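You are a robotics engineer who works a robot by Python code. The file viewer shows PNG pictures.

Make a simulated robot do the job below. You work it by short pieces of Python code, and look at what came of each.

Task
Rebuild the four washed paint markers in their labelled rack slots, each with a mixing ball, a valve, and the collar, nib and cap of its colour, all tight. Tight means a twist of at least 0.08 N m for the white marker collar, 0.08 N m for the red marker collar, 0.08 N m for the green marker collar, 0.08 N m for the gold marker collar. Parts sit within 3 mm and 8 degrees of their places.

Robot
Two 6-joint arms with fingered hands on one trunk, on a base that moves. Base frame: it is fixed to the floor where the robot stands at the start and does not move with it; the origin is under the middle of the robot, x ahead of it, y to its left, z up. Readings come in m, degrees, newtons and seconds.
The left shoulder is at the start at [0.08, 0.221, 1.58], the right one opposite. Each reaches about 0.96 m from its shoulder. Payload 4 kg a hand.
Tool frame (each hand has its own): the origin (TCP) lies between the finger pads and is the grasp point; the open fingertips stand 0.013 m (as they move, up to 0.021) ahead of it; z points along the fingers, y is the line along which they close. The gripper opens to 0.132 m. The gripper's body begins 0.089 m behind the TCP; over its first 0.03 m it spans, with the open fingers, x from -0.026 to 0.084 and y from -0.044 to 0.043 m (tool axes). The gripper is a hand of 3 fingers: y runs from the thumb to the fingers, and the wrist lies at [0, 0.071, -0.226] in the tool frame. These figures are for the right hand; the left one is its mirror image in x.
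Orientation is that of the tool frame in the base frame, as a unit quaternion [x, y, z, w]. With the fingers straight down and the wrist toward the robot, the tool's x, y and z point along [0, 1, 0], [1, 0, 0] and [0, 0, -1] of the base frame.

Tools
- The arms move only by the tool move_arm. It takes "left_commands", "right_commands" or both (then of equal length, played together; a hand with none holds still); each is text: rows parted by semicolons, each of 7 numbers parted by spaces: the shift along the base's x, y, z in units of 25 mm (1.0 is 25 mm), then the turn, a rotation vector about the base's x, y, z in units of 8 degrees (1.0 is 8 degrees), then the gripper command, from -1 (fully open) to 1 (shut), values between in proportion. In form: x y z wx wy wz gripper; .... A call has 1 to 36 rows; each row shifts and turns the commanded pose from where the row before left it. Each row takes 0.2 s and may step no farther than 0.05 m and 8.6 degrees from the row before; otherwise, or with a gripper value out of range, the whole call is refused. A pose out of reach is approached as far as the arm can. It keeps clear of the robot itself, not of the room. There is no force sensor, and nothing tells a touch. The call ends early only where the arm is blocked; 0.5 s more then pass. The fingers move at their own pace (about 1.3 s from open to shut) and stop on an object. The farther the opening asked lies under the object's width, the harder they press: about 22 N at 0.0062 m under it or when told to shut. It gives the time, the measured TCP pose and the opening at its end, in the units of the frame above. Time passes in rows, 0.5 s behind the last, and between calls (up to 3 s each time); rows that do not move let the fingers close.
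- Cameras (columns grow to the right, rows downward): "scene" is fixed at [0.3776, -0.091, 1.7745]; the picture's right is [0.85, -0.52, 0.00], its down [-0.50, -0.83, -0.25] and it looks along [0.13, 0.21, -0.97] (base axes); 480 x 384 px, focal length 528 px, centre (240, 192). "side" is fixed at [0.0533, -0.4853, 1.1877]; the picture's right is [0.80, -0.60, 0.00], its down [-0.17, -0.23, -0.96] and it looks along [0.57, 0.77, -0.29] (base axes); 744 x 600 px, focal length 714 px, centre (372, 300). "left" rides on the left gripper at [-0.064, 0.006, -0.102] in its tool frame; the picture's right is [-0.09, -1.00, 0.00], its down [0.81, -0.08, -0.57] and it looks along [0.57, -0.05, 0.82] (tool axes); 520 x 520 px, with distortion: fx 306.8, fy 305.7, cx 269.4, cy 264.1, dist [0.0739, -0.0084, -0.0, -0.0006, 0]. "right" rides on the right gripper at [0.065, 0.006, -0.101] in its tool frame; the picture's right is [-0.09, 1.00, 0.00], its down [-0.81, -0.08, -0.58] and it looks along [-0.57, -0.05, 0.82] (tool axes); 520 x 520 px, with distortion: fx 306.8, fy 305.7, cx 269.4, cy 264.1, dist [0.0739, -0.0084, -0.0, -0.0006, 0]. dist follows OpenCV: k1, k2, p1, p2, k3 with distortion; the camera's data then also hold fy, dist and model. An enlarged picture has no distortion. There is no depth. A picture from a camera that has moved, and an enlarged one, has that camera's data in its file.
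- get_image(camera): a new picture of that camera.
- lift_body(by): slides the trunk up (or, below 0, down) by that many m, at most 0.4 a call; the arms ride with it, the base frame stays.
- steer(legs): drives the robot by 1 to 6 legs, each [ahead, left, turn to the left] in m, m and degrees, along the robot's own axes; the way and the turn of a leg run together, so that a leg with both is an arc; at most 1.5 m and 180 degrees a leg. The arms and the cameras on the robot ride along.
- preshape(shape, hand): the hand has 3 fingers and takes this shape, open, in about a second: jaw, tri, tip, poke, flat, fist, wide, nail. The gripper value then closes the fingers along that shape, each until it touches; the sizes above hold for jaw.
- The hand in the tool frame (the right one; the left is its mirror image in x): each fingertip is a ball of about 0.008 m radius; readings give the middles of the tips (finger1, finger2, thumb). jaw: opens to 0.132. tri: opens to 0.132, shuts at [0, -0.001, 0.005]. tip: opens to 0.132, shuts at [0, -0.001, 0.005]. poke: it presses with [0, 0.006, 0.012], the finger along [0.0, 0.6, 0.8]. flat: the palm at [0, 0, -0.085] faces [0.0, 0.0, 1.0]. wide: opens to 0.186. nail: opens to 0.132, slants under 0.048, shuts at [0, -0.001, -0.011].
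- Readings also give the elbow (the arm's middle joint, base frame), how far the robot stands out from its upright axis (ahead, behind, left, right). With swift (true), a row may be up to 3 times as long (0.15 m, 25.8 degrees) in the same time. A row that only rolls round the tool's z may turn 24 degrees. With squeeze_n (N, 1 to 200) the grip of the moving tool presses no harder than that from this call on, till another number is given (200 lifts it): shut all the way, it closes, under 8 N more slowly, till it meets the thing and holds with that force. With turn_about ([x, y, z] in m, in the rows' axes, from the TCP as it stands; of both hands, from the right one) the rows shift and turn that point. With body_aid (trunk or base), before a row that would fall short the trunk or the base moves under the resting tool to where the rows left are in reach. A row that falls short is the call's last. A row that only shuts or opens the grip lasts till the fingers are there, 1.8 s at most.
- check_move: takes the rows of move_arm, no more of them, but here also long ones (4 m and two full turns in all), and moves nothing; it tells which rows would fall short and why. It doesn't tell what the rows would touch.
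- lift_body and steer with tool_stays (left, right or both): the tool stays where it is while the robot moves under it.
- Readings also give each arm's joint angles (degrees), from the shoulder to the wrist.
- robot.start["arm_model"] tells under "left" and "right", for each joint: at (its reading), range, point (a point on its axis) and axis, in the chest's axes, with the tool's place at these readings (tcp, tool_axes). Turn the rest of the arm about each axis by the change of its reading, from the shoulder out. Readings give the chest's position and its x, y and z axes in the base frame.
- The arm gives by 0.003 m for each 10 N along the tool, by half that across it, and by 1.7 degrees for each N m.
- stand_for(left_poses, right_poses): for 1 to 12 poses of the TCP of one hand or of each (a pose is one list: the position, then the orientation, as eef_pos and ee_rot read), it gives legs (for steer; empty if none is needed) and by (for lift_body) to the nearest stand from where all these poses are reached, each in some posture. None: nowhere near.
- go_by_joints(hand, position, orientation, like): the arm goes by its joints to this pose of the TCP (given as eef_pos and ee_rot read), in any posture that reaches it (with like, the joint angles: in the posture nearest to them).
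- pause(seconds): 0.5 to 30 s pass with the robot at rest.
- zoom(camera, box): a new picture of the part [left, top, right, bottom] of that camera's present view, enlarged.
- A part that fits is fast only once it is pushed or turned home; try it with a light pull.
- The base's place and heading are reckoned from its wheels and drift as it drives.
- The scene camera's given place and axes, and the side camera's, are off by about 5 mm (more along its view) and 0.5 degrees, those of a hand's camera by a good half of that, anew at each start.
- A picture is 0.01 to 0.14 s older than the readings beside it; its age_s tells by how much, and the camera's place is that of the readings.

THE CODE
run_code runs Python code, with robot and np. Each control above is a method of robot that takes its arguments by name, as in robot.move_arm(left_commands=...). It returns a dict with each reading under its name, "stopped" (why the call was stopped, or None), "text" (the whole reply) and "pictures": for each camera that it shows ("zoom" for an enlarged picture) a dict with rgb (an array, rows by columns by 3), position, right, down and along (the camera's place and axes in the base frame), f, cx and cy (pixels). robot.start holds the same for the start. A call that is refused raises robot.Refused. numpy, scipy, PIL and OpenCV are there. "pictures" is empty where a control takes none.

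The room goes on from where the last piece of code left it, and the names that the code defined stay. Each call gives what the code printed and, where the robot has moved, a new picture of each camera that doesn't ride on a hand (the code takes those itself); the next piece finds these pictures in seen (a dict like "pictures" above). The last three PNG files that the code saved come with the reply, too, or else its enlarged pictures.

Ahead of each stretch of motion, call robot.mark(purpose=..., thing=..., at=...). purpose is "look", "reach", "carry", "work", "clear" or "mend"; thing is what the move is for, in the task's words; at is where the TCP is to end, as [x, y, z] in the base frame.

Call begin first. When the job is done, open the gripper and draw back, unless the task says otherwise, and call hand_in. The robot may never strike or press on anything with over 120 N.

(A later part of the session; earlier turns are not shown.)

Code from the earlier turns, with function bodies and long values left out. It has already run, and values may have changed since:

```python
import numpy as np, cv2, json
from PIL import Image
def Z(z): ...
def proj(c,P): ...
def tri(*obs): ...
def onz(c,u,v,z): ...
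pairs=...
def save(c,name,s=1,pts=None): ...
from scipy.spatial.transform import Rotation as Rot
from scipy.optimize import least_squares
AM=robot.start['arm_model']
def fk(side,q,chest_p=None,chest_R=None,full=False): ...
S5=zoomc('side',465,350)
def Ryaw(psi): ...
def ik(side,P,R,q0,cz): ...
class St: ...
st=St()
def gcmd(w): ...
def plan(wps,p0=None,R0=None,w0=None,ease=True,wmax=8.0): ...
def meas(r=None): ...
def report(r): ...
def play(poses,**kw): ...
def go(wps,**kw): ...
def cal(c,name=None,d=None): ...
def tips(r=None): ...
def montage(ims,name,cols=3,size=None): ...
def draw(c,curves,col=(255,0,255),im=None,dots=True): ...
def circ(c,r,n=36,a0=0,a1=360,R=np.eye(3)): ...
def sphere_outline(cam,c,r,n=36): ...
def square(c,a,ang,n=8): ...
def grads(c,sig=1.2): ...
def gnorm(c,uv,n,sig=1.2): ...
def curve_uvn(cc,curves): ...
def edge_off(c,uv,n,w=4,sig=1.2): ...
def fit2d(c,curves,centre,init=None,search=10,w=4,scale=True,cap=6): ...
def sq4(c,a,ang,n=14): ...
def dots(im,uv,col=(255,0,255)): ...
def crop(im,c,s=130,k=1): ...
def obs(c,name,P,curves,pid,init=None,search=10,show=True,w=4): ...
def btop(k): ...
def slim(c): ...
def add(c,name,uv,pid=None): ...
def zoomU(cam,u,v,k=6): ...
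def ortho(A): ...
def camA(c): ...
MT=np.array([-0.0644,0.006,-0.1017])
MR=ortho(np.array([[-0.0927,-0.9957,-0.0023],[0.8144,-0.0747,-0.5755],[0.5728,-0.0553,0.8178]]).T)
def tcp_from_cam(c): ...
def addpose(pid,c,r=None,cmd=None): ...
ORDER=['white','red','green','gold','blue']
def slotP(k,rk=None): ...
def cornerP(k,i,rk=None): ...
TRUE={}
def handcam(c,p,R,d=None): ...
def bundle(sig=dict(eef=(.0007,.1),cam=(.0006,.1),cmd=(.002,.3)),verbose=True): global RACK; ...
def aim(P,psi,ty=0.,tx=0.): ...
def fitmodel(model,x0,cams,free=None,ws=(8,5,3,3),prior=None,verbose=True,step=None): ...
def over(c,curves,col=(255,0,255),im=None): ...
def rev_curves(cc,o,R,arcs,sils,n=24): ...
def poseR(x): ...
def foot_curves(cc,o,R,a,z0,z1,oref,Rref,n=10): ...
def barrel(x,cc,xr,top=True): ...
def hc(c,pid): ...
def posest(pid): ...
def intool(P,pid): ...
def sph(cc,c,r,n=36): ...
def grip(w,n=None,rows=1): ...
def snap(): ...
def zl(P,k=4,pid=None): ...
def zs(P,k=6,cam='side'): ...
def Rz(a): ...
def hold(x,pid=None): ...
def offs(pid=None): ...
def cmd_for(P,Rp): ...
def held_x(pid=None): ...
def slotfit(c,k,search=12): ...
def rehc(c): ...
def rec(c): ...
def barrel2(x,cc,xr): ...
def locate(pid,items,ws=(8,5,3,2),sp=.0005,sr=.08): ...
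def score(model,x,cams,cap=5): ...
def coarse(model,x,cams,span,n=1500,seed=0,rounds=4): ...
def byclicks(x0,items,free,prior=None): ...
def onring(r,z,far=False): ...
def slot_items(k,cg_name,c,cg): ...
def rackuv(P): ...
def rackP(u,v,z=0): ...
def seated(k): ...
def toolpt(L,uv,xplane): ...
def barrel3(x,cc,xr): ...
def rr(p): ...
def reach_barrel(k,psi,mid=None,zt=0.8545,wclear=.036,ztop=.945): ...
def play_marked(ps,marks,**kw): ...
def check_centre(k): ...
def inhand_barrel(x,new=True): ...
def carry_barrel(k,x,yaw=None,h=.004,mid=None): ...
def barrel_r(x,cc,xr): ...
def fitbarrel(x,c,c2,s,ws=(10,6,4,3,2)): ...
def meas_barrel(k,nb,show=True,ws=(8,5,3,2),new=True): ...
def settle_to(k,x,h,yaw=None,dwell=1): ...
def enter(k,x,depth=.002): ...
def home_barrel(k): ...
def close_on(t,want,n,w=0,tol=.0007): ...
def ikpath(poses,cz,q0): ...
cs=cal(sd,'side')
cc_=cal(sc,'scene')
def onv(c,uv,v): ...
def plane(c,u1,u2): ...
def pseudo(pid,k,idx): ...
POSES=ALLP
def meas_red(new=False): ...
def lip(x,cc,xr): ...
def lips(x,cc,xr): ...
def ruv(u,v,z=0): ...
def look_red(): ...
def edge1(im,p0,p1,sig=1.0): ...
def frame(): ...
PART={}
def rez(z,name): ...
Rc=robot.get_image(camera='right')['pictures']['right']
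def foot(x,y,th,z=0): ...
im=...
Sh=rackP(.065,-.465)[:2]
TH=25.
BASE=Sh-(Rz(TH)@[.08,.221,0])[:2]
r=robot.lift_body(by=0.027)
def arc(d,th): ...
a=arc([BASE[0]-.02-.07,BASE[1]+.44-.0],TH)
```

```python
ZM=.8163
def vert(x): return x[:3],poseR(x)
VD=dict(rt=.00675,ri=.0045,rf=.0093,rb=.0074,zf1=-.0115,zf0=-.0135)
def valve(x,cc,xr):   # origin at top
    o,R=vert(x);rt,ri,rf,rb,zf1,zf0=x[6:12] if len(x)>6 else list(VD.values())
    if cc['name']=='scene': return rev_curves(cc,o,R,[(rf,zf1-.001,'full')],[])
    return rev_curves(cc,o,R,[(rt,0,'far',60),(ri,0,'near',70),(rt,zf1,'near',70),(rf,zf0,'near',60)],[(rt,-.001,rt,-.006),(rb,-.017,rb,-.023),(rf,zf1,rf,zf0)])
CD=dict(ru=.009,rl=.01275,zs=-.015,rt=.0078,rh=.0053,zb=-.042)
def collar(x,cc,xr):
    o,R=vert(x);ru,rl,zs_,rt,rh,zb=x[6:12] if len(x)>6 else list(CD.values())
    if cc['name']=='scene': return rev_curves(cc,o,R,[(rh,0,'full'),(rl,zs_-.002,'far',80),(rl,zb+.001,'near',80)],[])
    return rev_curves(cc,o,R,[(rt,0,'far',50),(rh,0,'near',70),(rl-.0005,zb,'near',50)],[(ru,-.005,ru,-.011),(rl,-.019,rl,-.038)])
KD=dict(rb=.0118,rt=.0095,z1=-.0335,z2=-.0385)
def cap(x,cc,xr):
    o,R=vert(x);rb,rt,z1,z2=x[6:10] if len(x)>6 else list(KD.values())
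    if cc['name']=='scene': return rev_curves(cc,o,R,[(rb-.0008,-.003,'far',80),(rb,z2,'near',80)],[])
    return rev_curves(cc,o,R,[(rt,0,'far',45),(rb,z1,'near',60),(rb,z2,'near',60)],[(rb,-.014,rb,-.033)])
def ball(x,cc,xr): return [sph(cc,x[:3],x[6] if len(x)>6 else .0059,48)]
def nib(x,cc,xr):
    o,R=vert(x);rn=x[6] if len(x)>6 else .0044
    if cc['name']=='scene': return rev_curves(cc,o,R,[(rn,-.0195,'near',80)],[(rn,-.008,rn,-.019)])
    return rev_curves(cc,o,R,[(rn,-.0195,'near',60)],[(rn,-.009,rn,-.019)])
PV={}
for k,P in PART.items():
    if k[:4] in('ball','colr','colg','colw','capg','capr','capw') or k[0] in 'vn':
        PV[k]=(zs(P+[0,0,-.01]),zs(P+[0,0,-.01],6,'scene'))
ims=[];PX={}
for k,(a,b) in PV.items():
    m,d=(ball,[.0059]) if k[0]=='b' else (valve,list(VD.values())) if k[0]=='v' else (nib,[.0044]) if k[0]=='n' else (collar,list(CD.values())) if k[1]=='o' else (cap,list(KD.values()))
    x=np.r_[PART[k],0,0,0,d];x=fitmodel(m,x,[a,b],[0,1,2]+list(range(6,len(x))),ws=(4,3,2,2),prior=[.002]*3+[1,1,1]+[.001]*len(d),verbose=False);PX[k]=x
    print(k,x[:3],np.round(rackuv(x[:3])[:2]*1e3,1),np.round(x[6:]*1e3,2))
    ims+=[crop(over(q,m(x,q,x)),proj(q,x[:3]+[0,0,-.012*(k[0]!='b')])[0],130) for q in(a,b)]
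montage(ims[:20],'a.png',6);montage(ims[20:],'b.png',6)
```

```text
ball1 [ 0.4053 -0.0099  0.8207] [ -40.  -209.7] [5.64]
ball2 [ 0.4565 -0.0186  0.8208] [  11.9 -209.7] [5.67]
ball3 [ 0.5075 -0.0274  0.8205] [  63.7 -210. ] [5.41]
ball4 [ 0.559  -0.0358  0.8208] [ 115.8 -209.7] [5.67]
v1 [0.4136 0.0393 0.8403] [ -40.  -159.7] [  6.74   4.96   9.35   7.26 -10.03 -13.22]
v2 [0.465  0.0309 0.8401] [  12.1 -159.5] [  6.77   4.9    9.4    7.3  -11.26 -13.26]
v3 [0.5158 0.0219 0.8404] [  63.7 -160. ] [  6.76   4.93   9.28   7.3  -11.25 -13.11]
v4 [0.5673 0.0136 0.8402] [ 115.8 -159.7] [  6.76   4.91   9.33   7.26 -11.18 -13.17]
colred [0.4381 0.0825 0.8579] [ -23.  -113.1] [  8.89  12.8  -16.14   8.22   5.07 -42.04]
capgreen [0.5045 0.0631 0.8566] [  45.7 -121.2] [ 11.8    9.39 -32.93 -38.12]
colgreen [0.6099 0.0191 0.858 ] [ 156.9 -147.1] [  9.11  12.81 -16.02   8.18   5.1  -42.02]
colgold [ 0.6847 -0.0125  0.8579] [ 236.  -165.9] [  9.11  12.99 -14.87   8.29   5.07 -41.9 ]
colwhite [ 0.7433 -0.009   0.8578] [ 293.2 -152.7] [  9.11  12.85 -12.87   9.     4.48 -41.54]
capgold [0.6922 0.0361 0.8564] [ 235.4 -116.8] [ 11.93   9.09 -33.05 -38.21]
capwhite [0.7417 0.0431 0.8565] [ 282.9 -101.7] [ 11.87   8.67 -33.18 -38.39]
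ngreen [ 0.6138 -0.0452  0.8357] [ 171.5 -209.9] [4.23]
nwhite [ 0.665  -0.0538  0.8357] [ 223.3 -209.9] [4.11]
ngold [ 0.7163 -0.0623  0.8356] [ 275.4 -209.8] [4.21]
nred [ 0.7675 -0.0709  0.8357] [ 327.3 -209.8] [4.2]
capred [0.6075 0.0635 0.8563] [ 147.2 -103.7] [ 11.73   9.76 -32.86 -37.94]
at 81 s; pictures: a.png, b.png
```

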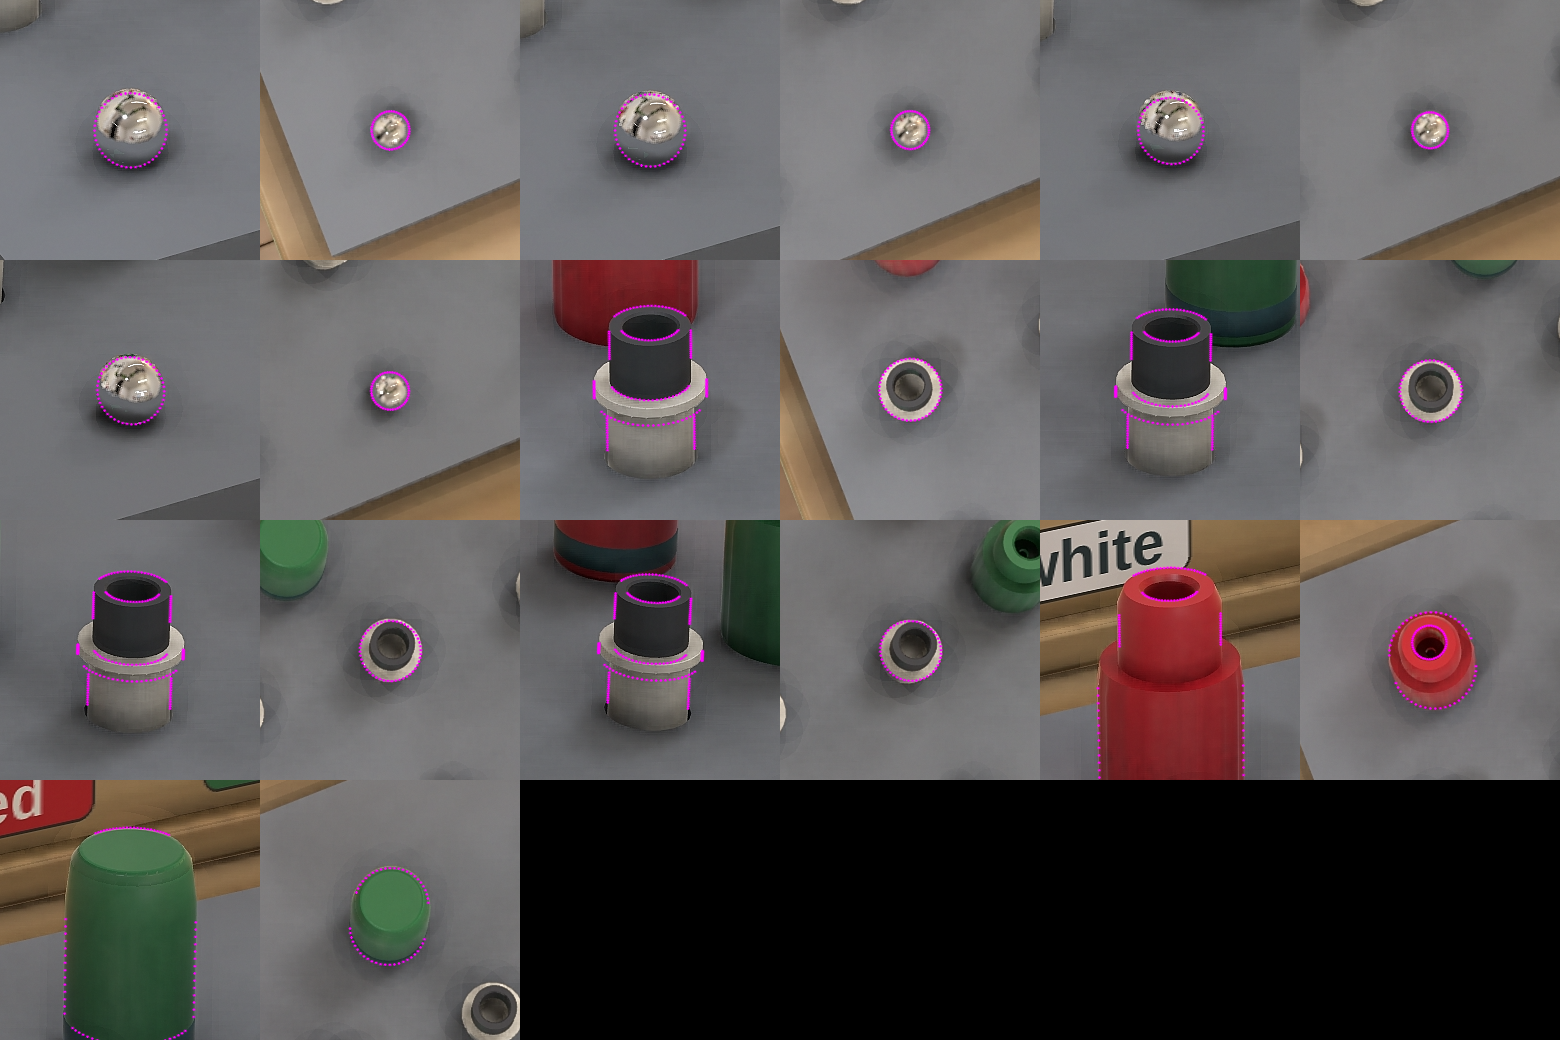

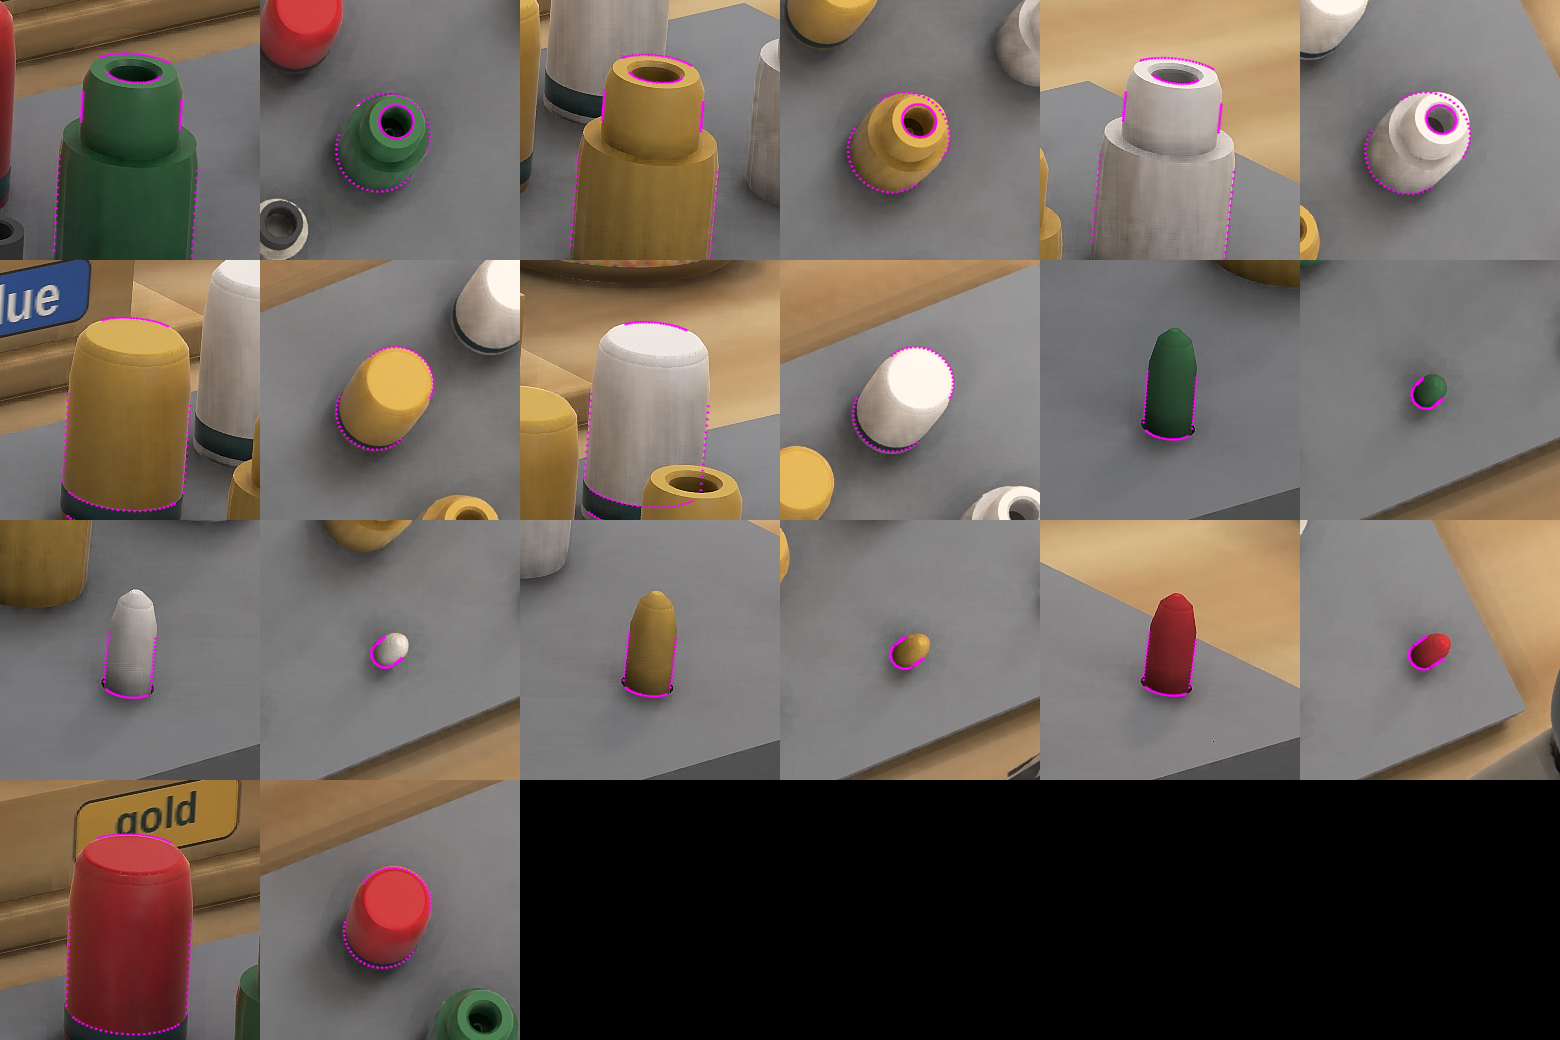

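```python
robot.mark(purpose='reach',thing='mixing ball',at=rr(PX['ball4'][:3]+[0,0,.008]))
a=arc([BASE[0]-.02-.06*np.cos(np.radians(TH)),BASE[1]+.44-.06*np.sin(np.radians(TH))],TH)
r=robot.steer(legs=[[.02,-.44,0],[float(a[0]),float(a[1]),TH]]);st.last=r;print(r['text'])
```

```text
clock: 86.7
left_eef_pos: [0.8673, -0.1444, 0.9643]
left_ee_rot: [-0.132, 0.991, 0.007, -0.004]
left_gripper_width: 0.0328
left_shape: jaw
left_fingertips: [[-0.0124, 0.0249, 0.0055], [0.0127, 0.0253, 0.0068], [0.0001, -0.0258, 0.0054]]
left_joint angles: [2.4, 15.4, 0.0, 74.6, 38.4, -97.5, 80.9]
left_elbow: [0.544, -0.2356, 1.2366]
right_eef_pos: [1.1004, -0.358, 1.0858]
right_ee_rot: [0.541, 0.841, -0.001, -0.001]
right_gripper_width: 0.1318
right_shape: jaw
right_fingertips: [[0.0131, 0.0741, 0.0053], [-0.012, 0.0735, 0.005], [-0.0003, -0.0746, 0.0037]]
right_joint angles: [-9.1, 60.8, 0.0, 15.2, 6.4, -115.5, 9.8]
right_elbow: [0.8912, -0.5097, 1.4328]
trunk travel left (down, up): [-0.836, 0.004]
robot x, y, heading: [0.4366, -0.5301, 24.5]
stands out: [0.805, 0.29, 0.297, 0.303]
chest position: [0.4445, -0.5295, 1.584]
chest axes: [[0.91, 0.4145, -0.004], [-0.4145, 0.91, -0.0002], [0.0036, 0.0018, 1.0]]
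at 87 s; pictures: scene, side
```

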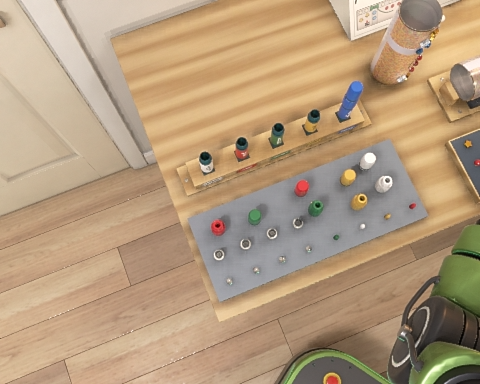

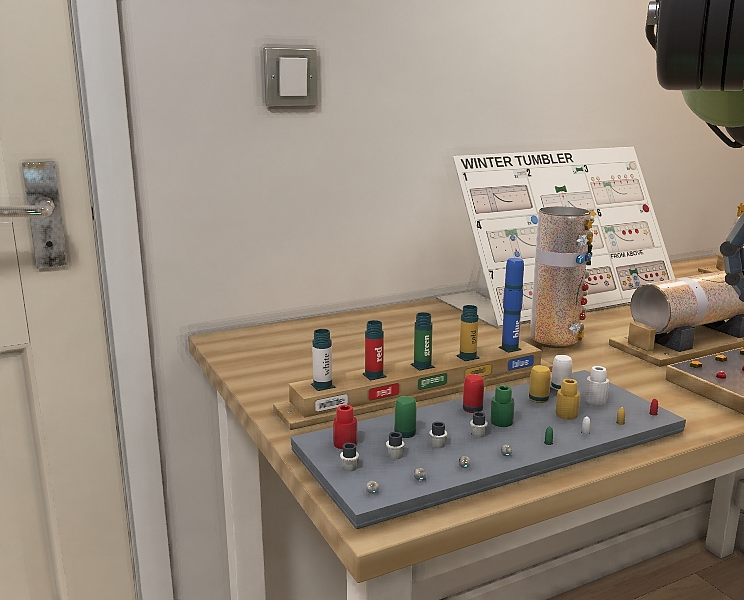

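```python
st.p,st.R=meas();pid=snap()
allc=lambda c:sum([ (collar(PX[k],dict(c,name='scene'),None) if k[:3]=='col' else [circ(PX[k][:3],.004,12)]) for k in PX],[])
c=handcam(st.L,*TRUE[pid]);im=cv2.resize(st.L['rgb'],None,fx=2,fy=2,interpolation=cv2.INTER_CUBIC)
Image.fromarray(dots(im,np.concatenate([proj(c,P) for P in allc(c)])*2)).save('a.png')
```

```text
pose 40 [ 0.8668 -0.1442  0.9644] true-cmd [-0.5  0.2  0.1]
at 87 s; pictures: a.png
```

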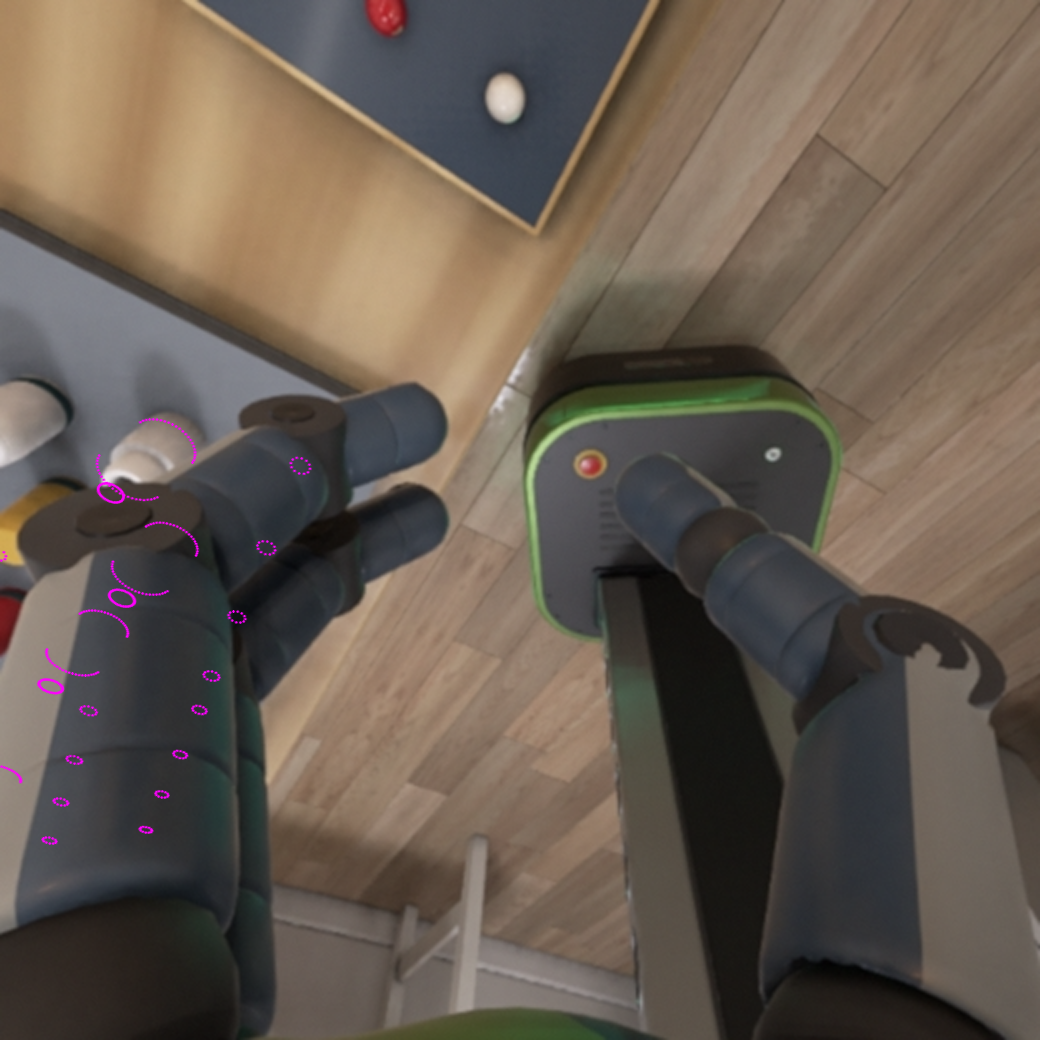

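```python
r=robot.steer(legs=[[.054,-.010,0]]);st.last=r;print(r['robot x, y, heading'],r['left_eef_pos'],r['stopped'])
r=robot.preshape(shape='tri',hand='left');st.last=r;print(r['left_fingertips'],r['left_gripper_width'],r['left_shape'])
st.p,st.R=meas();st.w=.132;pid=snap();save(st.L,'l.png',1.5)
```

```text
[0.4939, -0.5168, 24.3] [0.921, -0.1325, 0.9665] None
[[-0.012, 0.0715, 0.006], [0.0117, 0.0721, 0.0059], [0.0, -0.0715, 0.0046]] 0.1304 tri
pose 41 [ 0.9196 -0.132   0.9651] true-cmd [-0.5 -0.5  0.2]
at 89 s; pictures: scene, side, l.png
```

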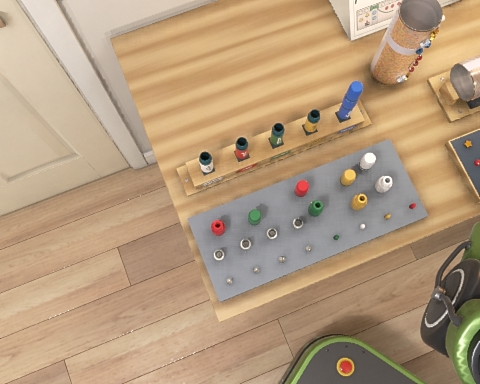

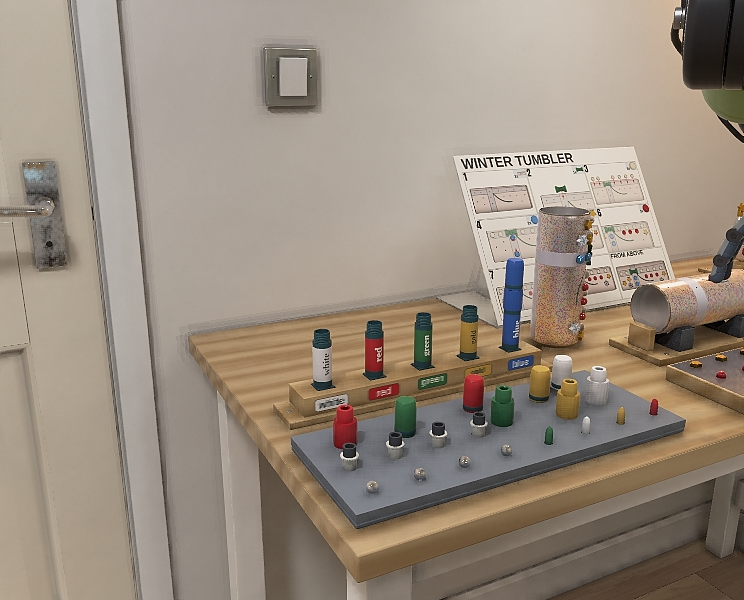

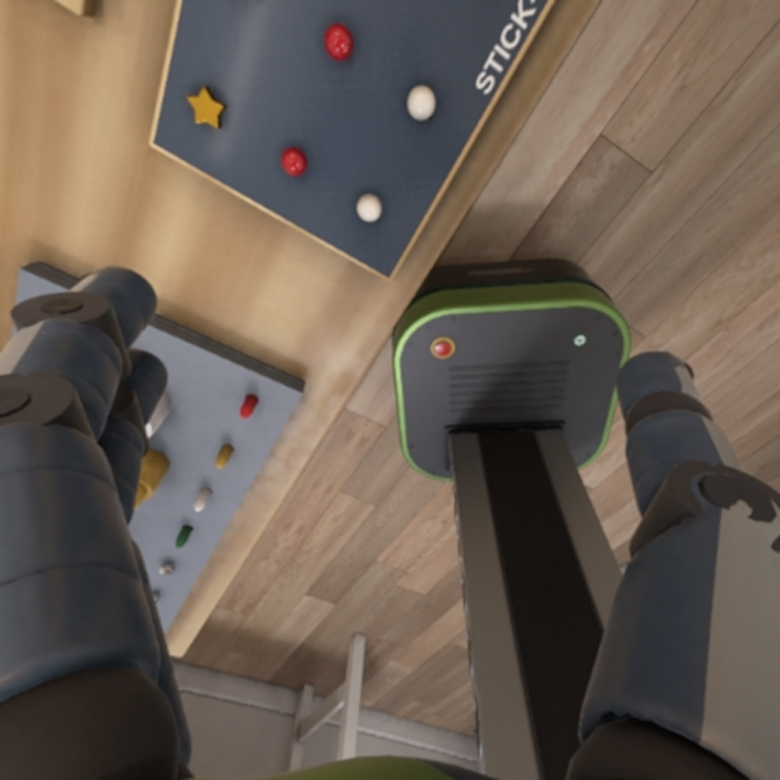

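```python
TW=[np.eye(3),np.zeros(3)]
def toW(p,R): return TW[0]@p+TW[1],TW[0]@R
def meas_raw(r=None):
    r=st.last if r is None else r
    return np.array(r['left_eef_pos']),Rot.from_quat(r['left_ee_rot']).as_matrix()
def meas(r=None): return toW(*meas_raw(r))
def cam_raw(c): R=camA(c)@MR.T;return c['position']-R@MT,R
def tcp_from_cam(c): return toW(*cam_raw(c))
def rows_of(poses,p0=None,R0=None):
    p=st.p if p0 is None else np.array(p0);R=st.R if R0 is None else R0;rows=[]
    for q,Q,w in poses:
        d=TW[0].T@(q-p)/0.025;r=TW[0].T@np.degrees(Rot.from_matrix(Q@R.T).as_rotvec())/8
        rows.append(' '.join('%.5f'%x for x in (*d,*r,gcmd(w))));p,R=q,Q
    return rows
def nibh(x,cc): return rev_curves(cc,x[:3],np.eye(3),[(.0042,-.0195,'near',60)],[(.0042,-.009,.0042,-.019)])
c=handcam(st.L,*TRUE[pid]);p0,R0=TRUE[pid]
clk={'nred':(248.5,406),'ngold':(224,457),'nwhite':(203,498.5),'ngreen':(184,536)}
def f(y):
    R=Rz(y[2]);cc=handcam(st.L,p0+[y[0],y[1],0],R@R0);return np.concatenate([proj(cc,PX[k][:3]+[0,0,-.0115])[0]-np.array(uv)/1.5 for k,uv in clk.items()]+[[y[2]/.5]])
y=least_squares(f,[0,0,0]).x;print(y,f(y))
def setT(dR,pivot,dp):
    """true = dR*(old-pivot)+pivot+dp"""
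    TW[0]=dR@TW[0];TW[1]=dR@(TW[1]-pivot)+pivot+dp
    st.p=dR@(st.p-pivot)+pivot+dp;st.R=dR@st.R
    for k in POSES:
        if k>=41:
            for s_ in('eef','cam','cmd'): p,R=POSES[k][s_];POSES[k][s_]=(dR@(p-pivot)+pivot+dp,dR@R)
setT(Rz(y[2]),p0,np.r_[y[:2],0]);posest(pid)
zz=[zl(PX[k][:3]+[0,0,-.01],6) for k in('nred','nwhite')]
it=[(z,sum([nibh(PX[k],z) for k in ks],[])) for z,ks in zip(zz,(('nred','ngold'),('nwhite','ngreen')))]
locate(pid,it,sp=.002,sr=.3)
montage([over(rehc(z),cv) for z,cv in it],'a.png',2)
CHEST=lambda:toW(np.array(st.last['chest position']),np.array(st.last['chest axes']).T)
cp,cR=CHEST();Sh=cp+cR@np.array([.0734,.2203,0]);print('shoulder',Sh,[round(float(np.hypot(*(slotP(k)-Sh)[:2])),3) for k in ORDER[:4]])
```

```text
[-0.0061  0.005   0.0144] [ 0.0828  0.048   0.0818 -0.7096 -0.1652  0.3968 -0.0137  0.4182  0.0289]
locate 41 [0.83 0.34 0.68] [0.03 0.06 0.18] med 0.25 inl 0.92 n 208 true-cmd [ 0.34 -0.12  0.87] [0.13 0.14 0.23]
shoulder [ 0.467  -0.2815  1.5829] [0.472, 0.467, 0.473, 0.489]
at 89 s; pictures: a.png
```

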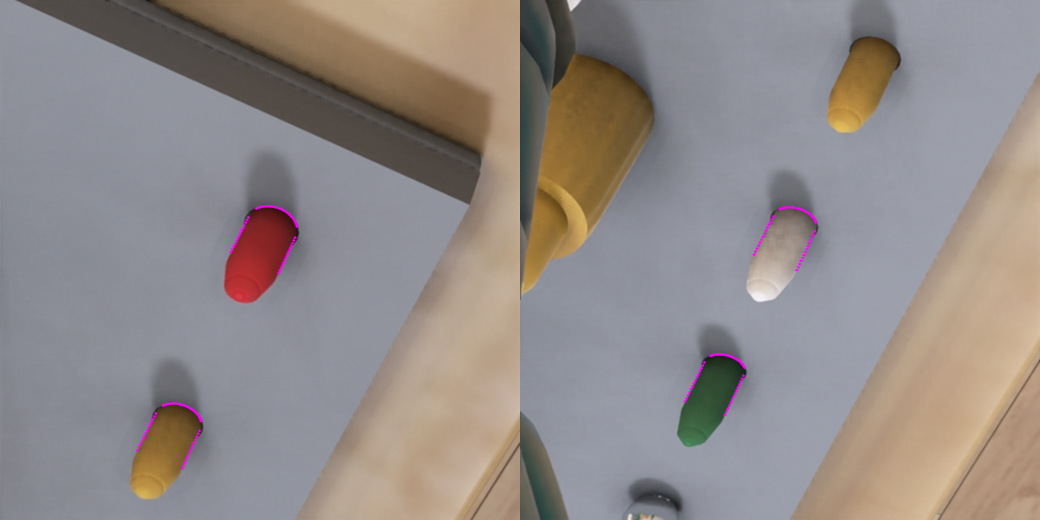

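```python
def ikpath(poses,q0=None,verbose=True):
    cp,cR=CHEST();m=AM['left'];idx=[0,1,3,4,5,6];q=np.array(st.last['left_joint angles'] if q0 is None else q0,float);out=[];es=[]
    lo=np.array([m['range'][i][0] for i in idx]);hi=np.array([m['range'][i][1] for i in idx]);cR=ortho(cR)
    for p,R,w in poses:
        def f(x):
            qq=np.zeros(7);qq[idx]=x;P,T=fk('left',qq,cp,cR);return np.r_[(P-p-[-.001,0,.003])*5,Rot.from_matrix(T@R.T).as_rotvec()]
        s=least_squares(f,np.clip(q[idx],lo+1e-3,hi-1e-3),bounds=(lo,hi),max_nfev=40);q=np.zeros(7);q[idx]=s.x;out.append(q);es.append(np.linalg.norm(s.fun))
    Q=np.array(out)
    if verbose:print('ik err %.4f'%max(es),'min',np.round(Q.min(0)),'max',np.round(Q.max(0)),'dq',np.round(abs(np.diff(Q,axis=0)).max(0)) if len(Q)>1 else '')
    return Q
def chk(poses):
    for k in range(0,len(poses),36):
        if k==0: r=robot.check_move(left_commands='; '.join(rows_of(poses[:36])));print(r['text'].split('\n')[0])
st.off=np.zeros(3);st.offR=np.eye(3)
b=PX['ball4'][:3]
ps=plan([dict(p=[.62,-.052,.905],psi=195,w=.04,r=.05),dict(p=[b[0],b[1],.862],psi=210,w=.024,v=.025)]);ps+=[ps[-1]]
ikpath(ps);chk(ps)
r=play(ps);print(r['left_fingertips']);pid=snap();save(st.L,'l.png',1.5)
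```

```text
ik err 0.0000 min [  4. -22.   0.  77.  36. -96.  83.] max [ 58.  13.   0. 103.  39. -54. 114.] dq [5. 4. 0. 5. 1. 3. 4.]
every row is in reach
t 93.4 stopped None pos [ 0.5594 -0.0376  0.8632] err mm [ 0.4 -1.9  1.2] yaw -149.83 rot err [-0.14  0.21  0.17] w 0.0232 chest [0.4962, -0.5169, 1.5835] q [57.8, -22.6, 0.0, 96.2, 38.8, -53.6, 110.0]
[[-0.0112, 0.0202, 0.0049], [0.0126, 0.0204, 0.0052], [-0.0004, -0.0188, 0.0044]]
pose 42 [ 0.5589 -0.0371  0.8632] true-cmd [-0.1 -1.4  1.2]
at 93 s; pictures: scene, side, l.png
```

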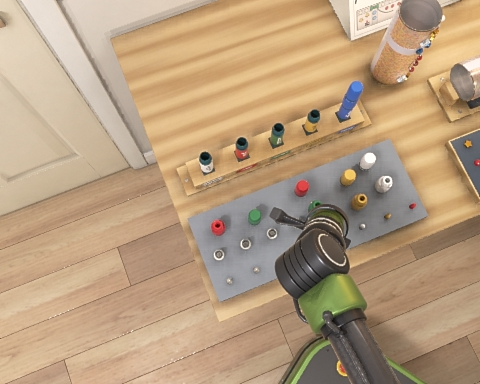

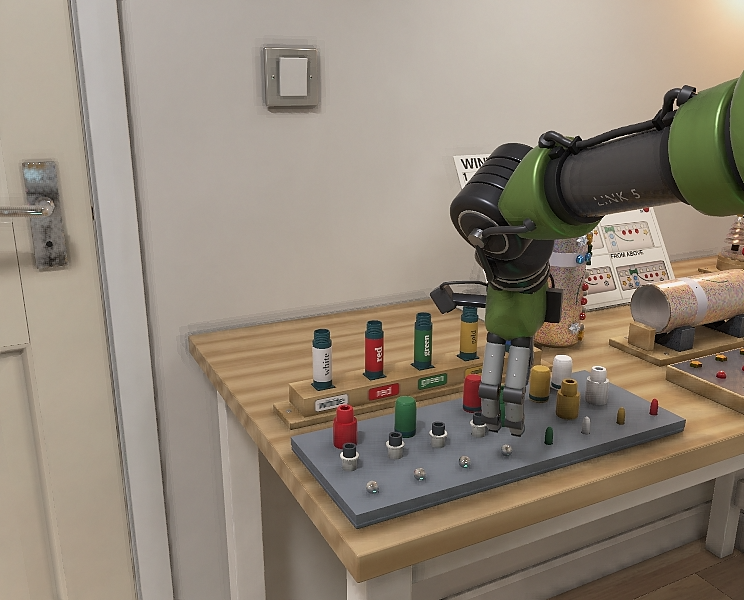

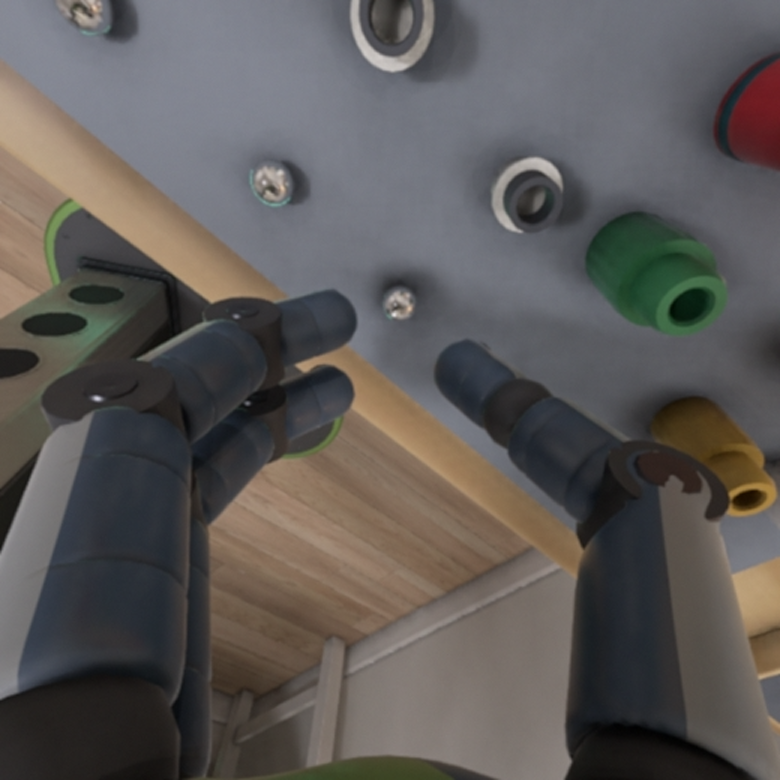

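```python
def landmarks(keys,k=5):
    it=[]
    for key in keys:
        x=PX[key];z=zl(x[:3]+[0,0,-.008],k)
        if key[0]=='v': cv=rev_curves(z,x[:3],np.eye(3),[(.00935,-.0105,'near',100),(.00675,-.010,'near',70),(.00675,0,'far',50)],[])
        elif key[:3]=='col': cv=rev_curves(z,x[:3],np.eye(3),[(.0124,-.042,'near',50)],[(.01285,-.02,.01285,-.038)])
        elif key[:3]=='cap': cv=rev_curves(z,x[:3],np.eye(3),[(.0118,-.033,'near',60)],[(.0118,-.016,.0118,-.033)])
        elif key[0]=='n': cv=nibh(x,z)
        else: cv=[sph(z,x[:3],.006,48)]
        it.append((z,cv))
    return it
for k in('ball1','ball2','ball3','ball4'): PX[k][2]=.8212
it=landmarks(['v4','colgreen','ball3','ball4']);locate(pid,it,ws=(10,6,3,2),sp=.002,sr=.2)
montage([over(rehc(z),cv) for z,cv in it],'a.png',4)
LOC=[41,42]
def updateT():
    A=[];B=[]
    for k in LOC:
        A.append((POSES[k]['eef'][0]+POSES[k]['cam'][0])/2);B.append(TRUE[k][0])
    A=np.array(A);B=np.array(B);pv=A.mean(0)
    yw=np.array([np.degrees(Rot.from_matrix(TRUE[k][1]@ortho(POSES[k]['eef'][1]+POSES[k]['cam'][1]).T).as_rotvec())[2] for k in LOC])
    f=lambda y:np.r_[(((A-pv)@Rz(y[3]).T+pv+y[:3]-B)/.0006).ravel(),(yw-y[3])/.3]
    y=least_squares(f,np.zeros(4)).x;setT(Rz(y[3]),pv,y[:3]);print('T update',np.round(y[:3]*1e3,2),round(y[3],3),'rms',np.round(f(y)[:3*len(LOC)].reshape(-1,3).std(0)*.6,2))
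updateT()
r=go([dict(p=st.p+[0,0,.024],v=.015)])
r=robot.preshape(shape='nail',hand='left');st.last=r;st.w=.132;print(r['left_fingertips'],r['left_gripper_width'],r['left_shape'])
r=go([dict(p=st.p+[0,0,-.004],w=.05),dict(p=st.p+[0,0,-.03],w=.022,v=.015)]);print(r['left_fingertips']);pid=snap();save(st.L,'l.png',1.5)
save(zs(st.p,5),'b.png')
```

```text
locate 42 [0.75 0.36 0.74] [-0.22  0.01  0.1 ] med 0.34 inl 0.85 n 184 true-cmd [ 0.66 -1.01  1.95] [-0.44  0.33  0.32]
T update [0.79 0.35 0.71] 0.04 rms [0.01 0.13 0.03]
t 94.3 stopped None pos [ 0.5594 -0.0367  0.8885] err mm [-0.3 -1.2  1.8] yaw -149.79 rot err [-0.14  0.21  0.17] w 0.0232 chest [0.4962, -0.5169, 1.5834] q [57.9, -23.8, 0.0, 101.2, 37.2, -56.6, 112.7]
[[-0.0115, 0.0688, 0.007], [0.0124, 0.0679, 0.0075], [0.0003, -0.0724, 0.0052]] 0.13 nail
t 97.6 stopped None pos [ 0.56   -0.038   0.8579] err mm [ 0.3 -2.5  1.2] yaw -149.85 rot err [-0.14  0.21  0.11] w 0.0295 chest [0.4962, -0.5168, 1.5835] q [57.6, -22.2, 0.0, 94.8, 39.2, -52.7, 109.3]
[[-0.0118, 0.023, -0.01], [0.0117, 0.0241, -0.01], [-0.0001, -0.0239, -0.0115]]
pose 43 [ 0.5595 -0.0376  0.858 ] true-cmd [-0.2 -2.   1.3]
at 98 s; pictures: scene, side, l.png, b.png
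```

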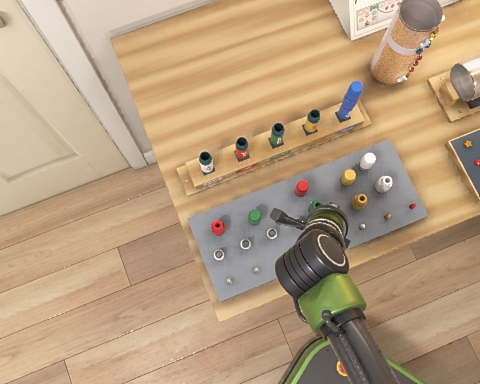

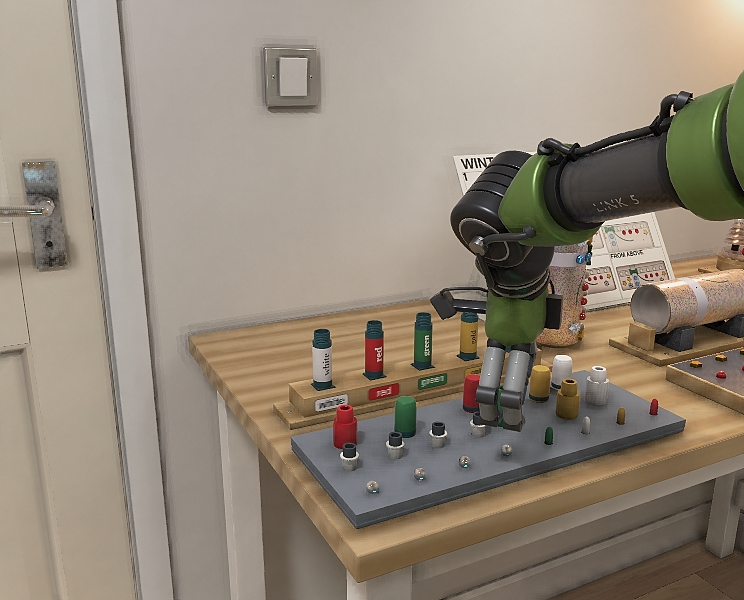

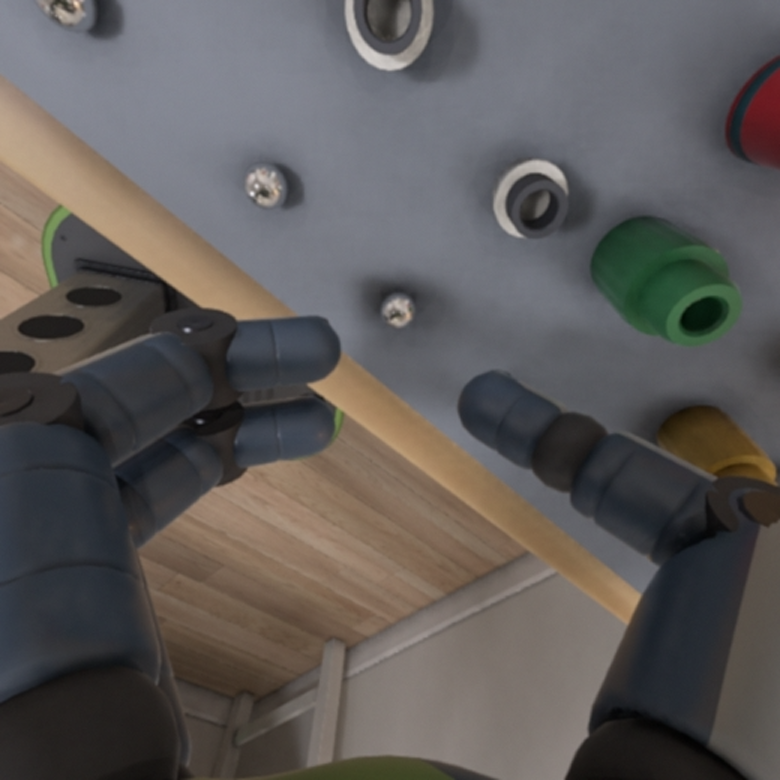

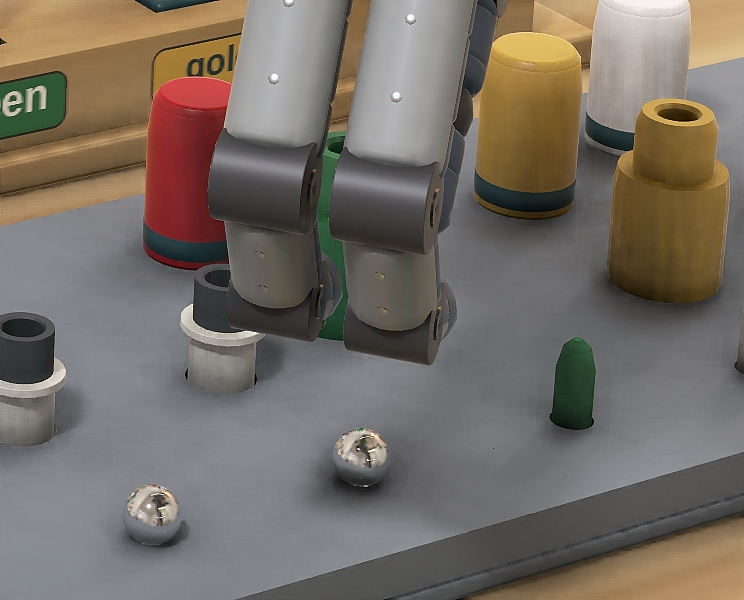

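```python
for nm,uv,xp in(('f dip',(193,328),-.0225),('f pip',(12,400),-.023),('thumb roll',(568,452),-.002),('thumb kn',(757,505),-.012),('f tip',(303,351),-.012),('f2 tip',(302,428),.012),('t tip',(495,408),0)):
    print(nm,toolpt(st.L,np.array(uv)/1.5,xp))
tp=TRUE[pid][0]+np.array(st.last['left_fingertips'])@TRUE[pid][1].T
z=zl(tp.mean(0),3);s=zs(tp.mean(0),6)
montage([over(z,[sph(z,t,.008) for t in tp]),over(s,[sph(s,t,.008) for t in tp])],'a.png',2)
save(zs(tp.mean(0),6,'scene'),'b.png',1.5)
```

```text
f dip [-0.0225  0.04   -0.0255]
f pip [-0.023  0.054 -0.051]
thumb roll [-0.002  -0.0369 -0.0296]
thumb kn [-0.012  -0.0583 -0.0508]
f tip [-0.012   0.0224 -0.0127]
f2 tip [ 0.012   0.0238 -0.0112]
t tip [ 0.     -0.0243 -0.0126]
at 98 s; pictures: a.png, b.png
```

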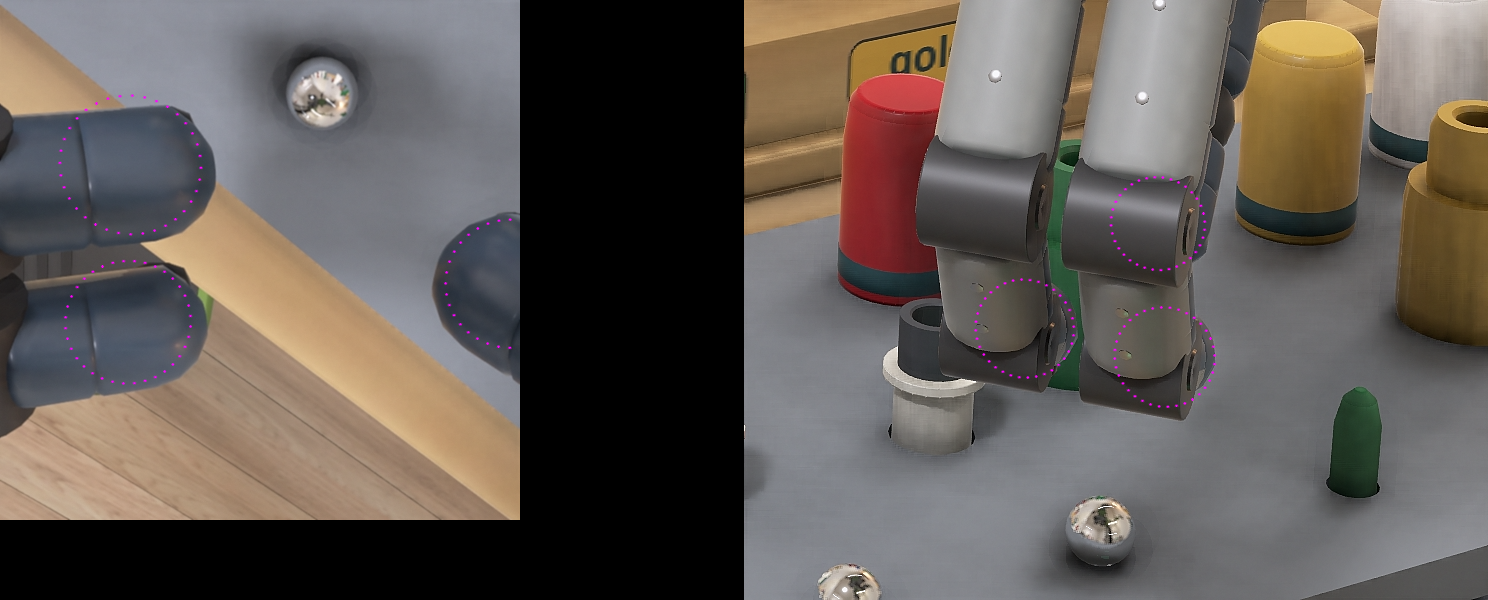

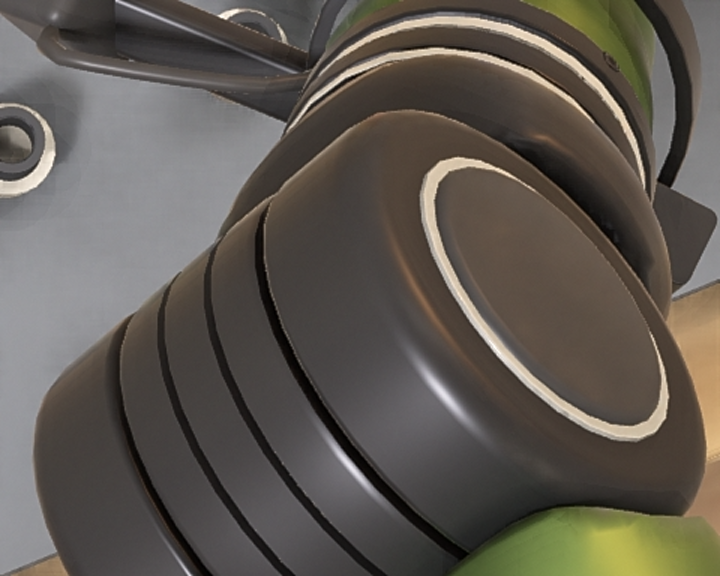

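```python
it=landmarks(['v4','colgreen','ball3','ball4']);locate(pid,it,ws=(8,5,3,2),sp=.001,sr=.15);LOC.append(pid);updateT();offs()
BY=.0036
b=PX['ball4'][:3];Rt=st.offR.T@Ryaw(210);tgt=np.array([b[0],b[1],.8195])-Ryaw(210)@[0,BY,0]-st.off
ps=plan([dict(p=tgt,R=Rt,v=.012)]);r=play(ps+[ps[-1]]);print(r['left_fingertips'])
def ball_in_tool(key,others):
    pid=snap();it=landmarks(others+[key]);locate(pid,it,ws=(8,5,3,2),sp=.001,sr=.15)
    t=intool(PX[key][:3],pid);print('ball in tool',np.round(t*1e3,2));tp=TRUE[pid][0]+np.array(st.last['left_fingertips'])@TRUE[pid][1].T;print('tips above mat',np.round((tp[:,2]-ZM)*1e3,1))
    z=zl(PX[key][:3]+[0,0,.003],4);s=zs(PX[key][:3]+[0,0,.005],6)
    montage([over(z,[sph(z,q,.008) for q in tp]+[sph(z,PX[key][:3],.006)]),s],'a.png',2);return t
t=ball_in_tool('ball4',['v4','ball3'])
```

```text
locate 43 [ 0.62  0.73 -0.34] [-0.19  0.01  0.12] med 0.34 inl 0.88 n 184 true-cmd [ 0.41 -1.32  0.94] [-0.4   0.34  0.24]
T update [ 0.21  0.24 -0.11] -0.035 rms [0.28 0.3  0.16]
t 99.3 stopped None pos [ 0.5623 -0.0322  0.819 ] err mm [0.3 0.2 0.5] yaw -150.39 rot err [ 0.11  0.31 -0.12] w 0.0218 chest [0.4962, -0.5168, 1.5835] q [57.9, -19.1, 0.0, 85.3, 43.7, -47.9, 102.2]
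[[-0.0114, 0.0174, -0.0108], [0.0118, 0.0184, -0.0105], [-0.0004, -0.0199, -0.0112]]
pose 44 [ 0.5616 -0.0325  0.8188] true-cmd [-0.3 -0.2  0.4]
locate 44 [-0.65  0.15 -0.1 ] [-0.16  0.06  0.24] med 0.26 inl 0.95 n 164 true-cmd [-0.94 -0.02  0.28] [-0.06  0.45  0.13]
ball in tool [ 1.95  3.43 -2.49]
tips above mat [13.3 12.8 13.7]
at 99 s; pictures: scene, side, a.png
```

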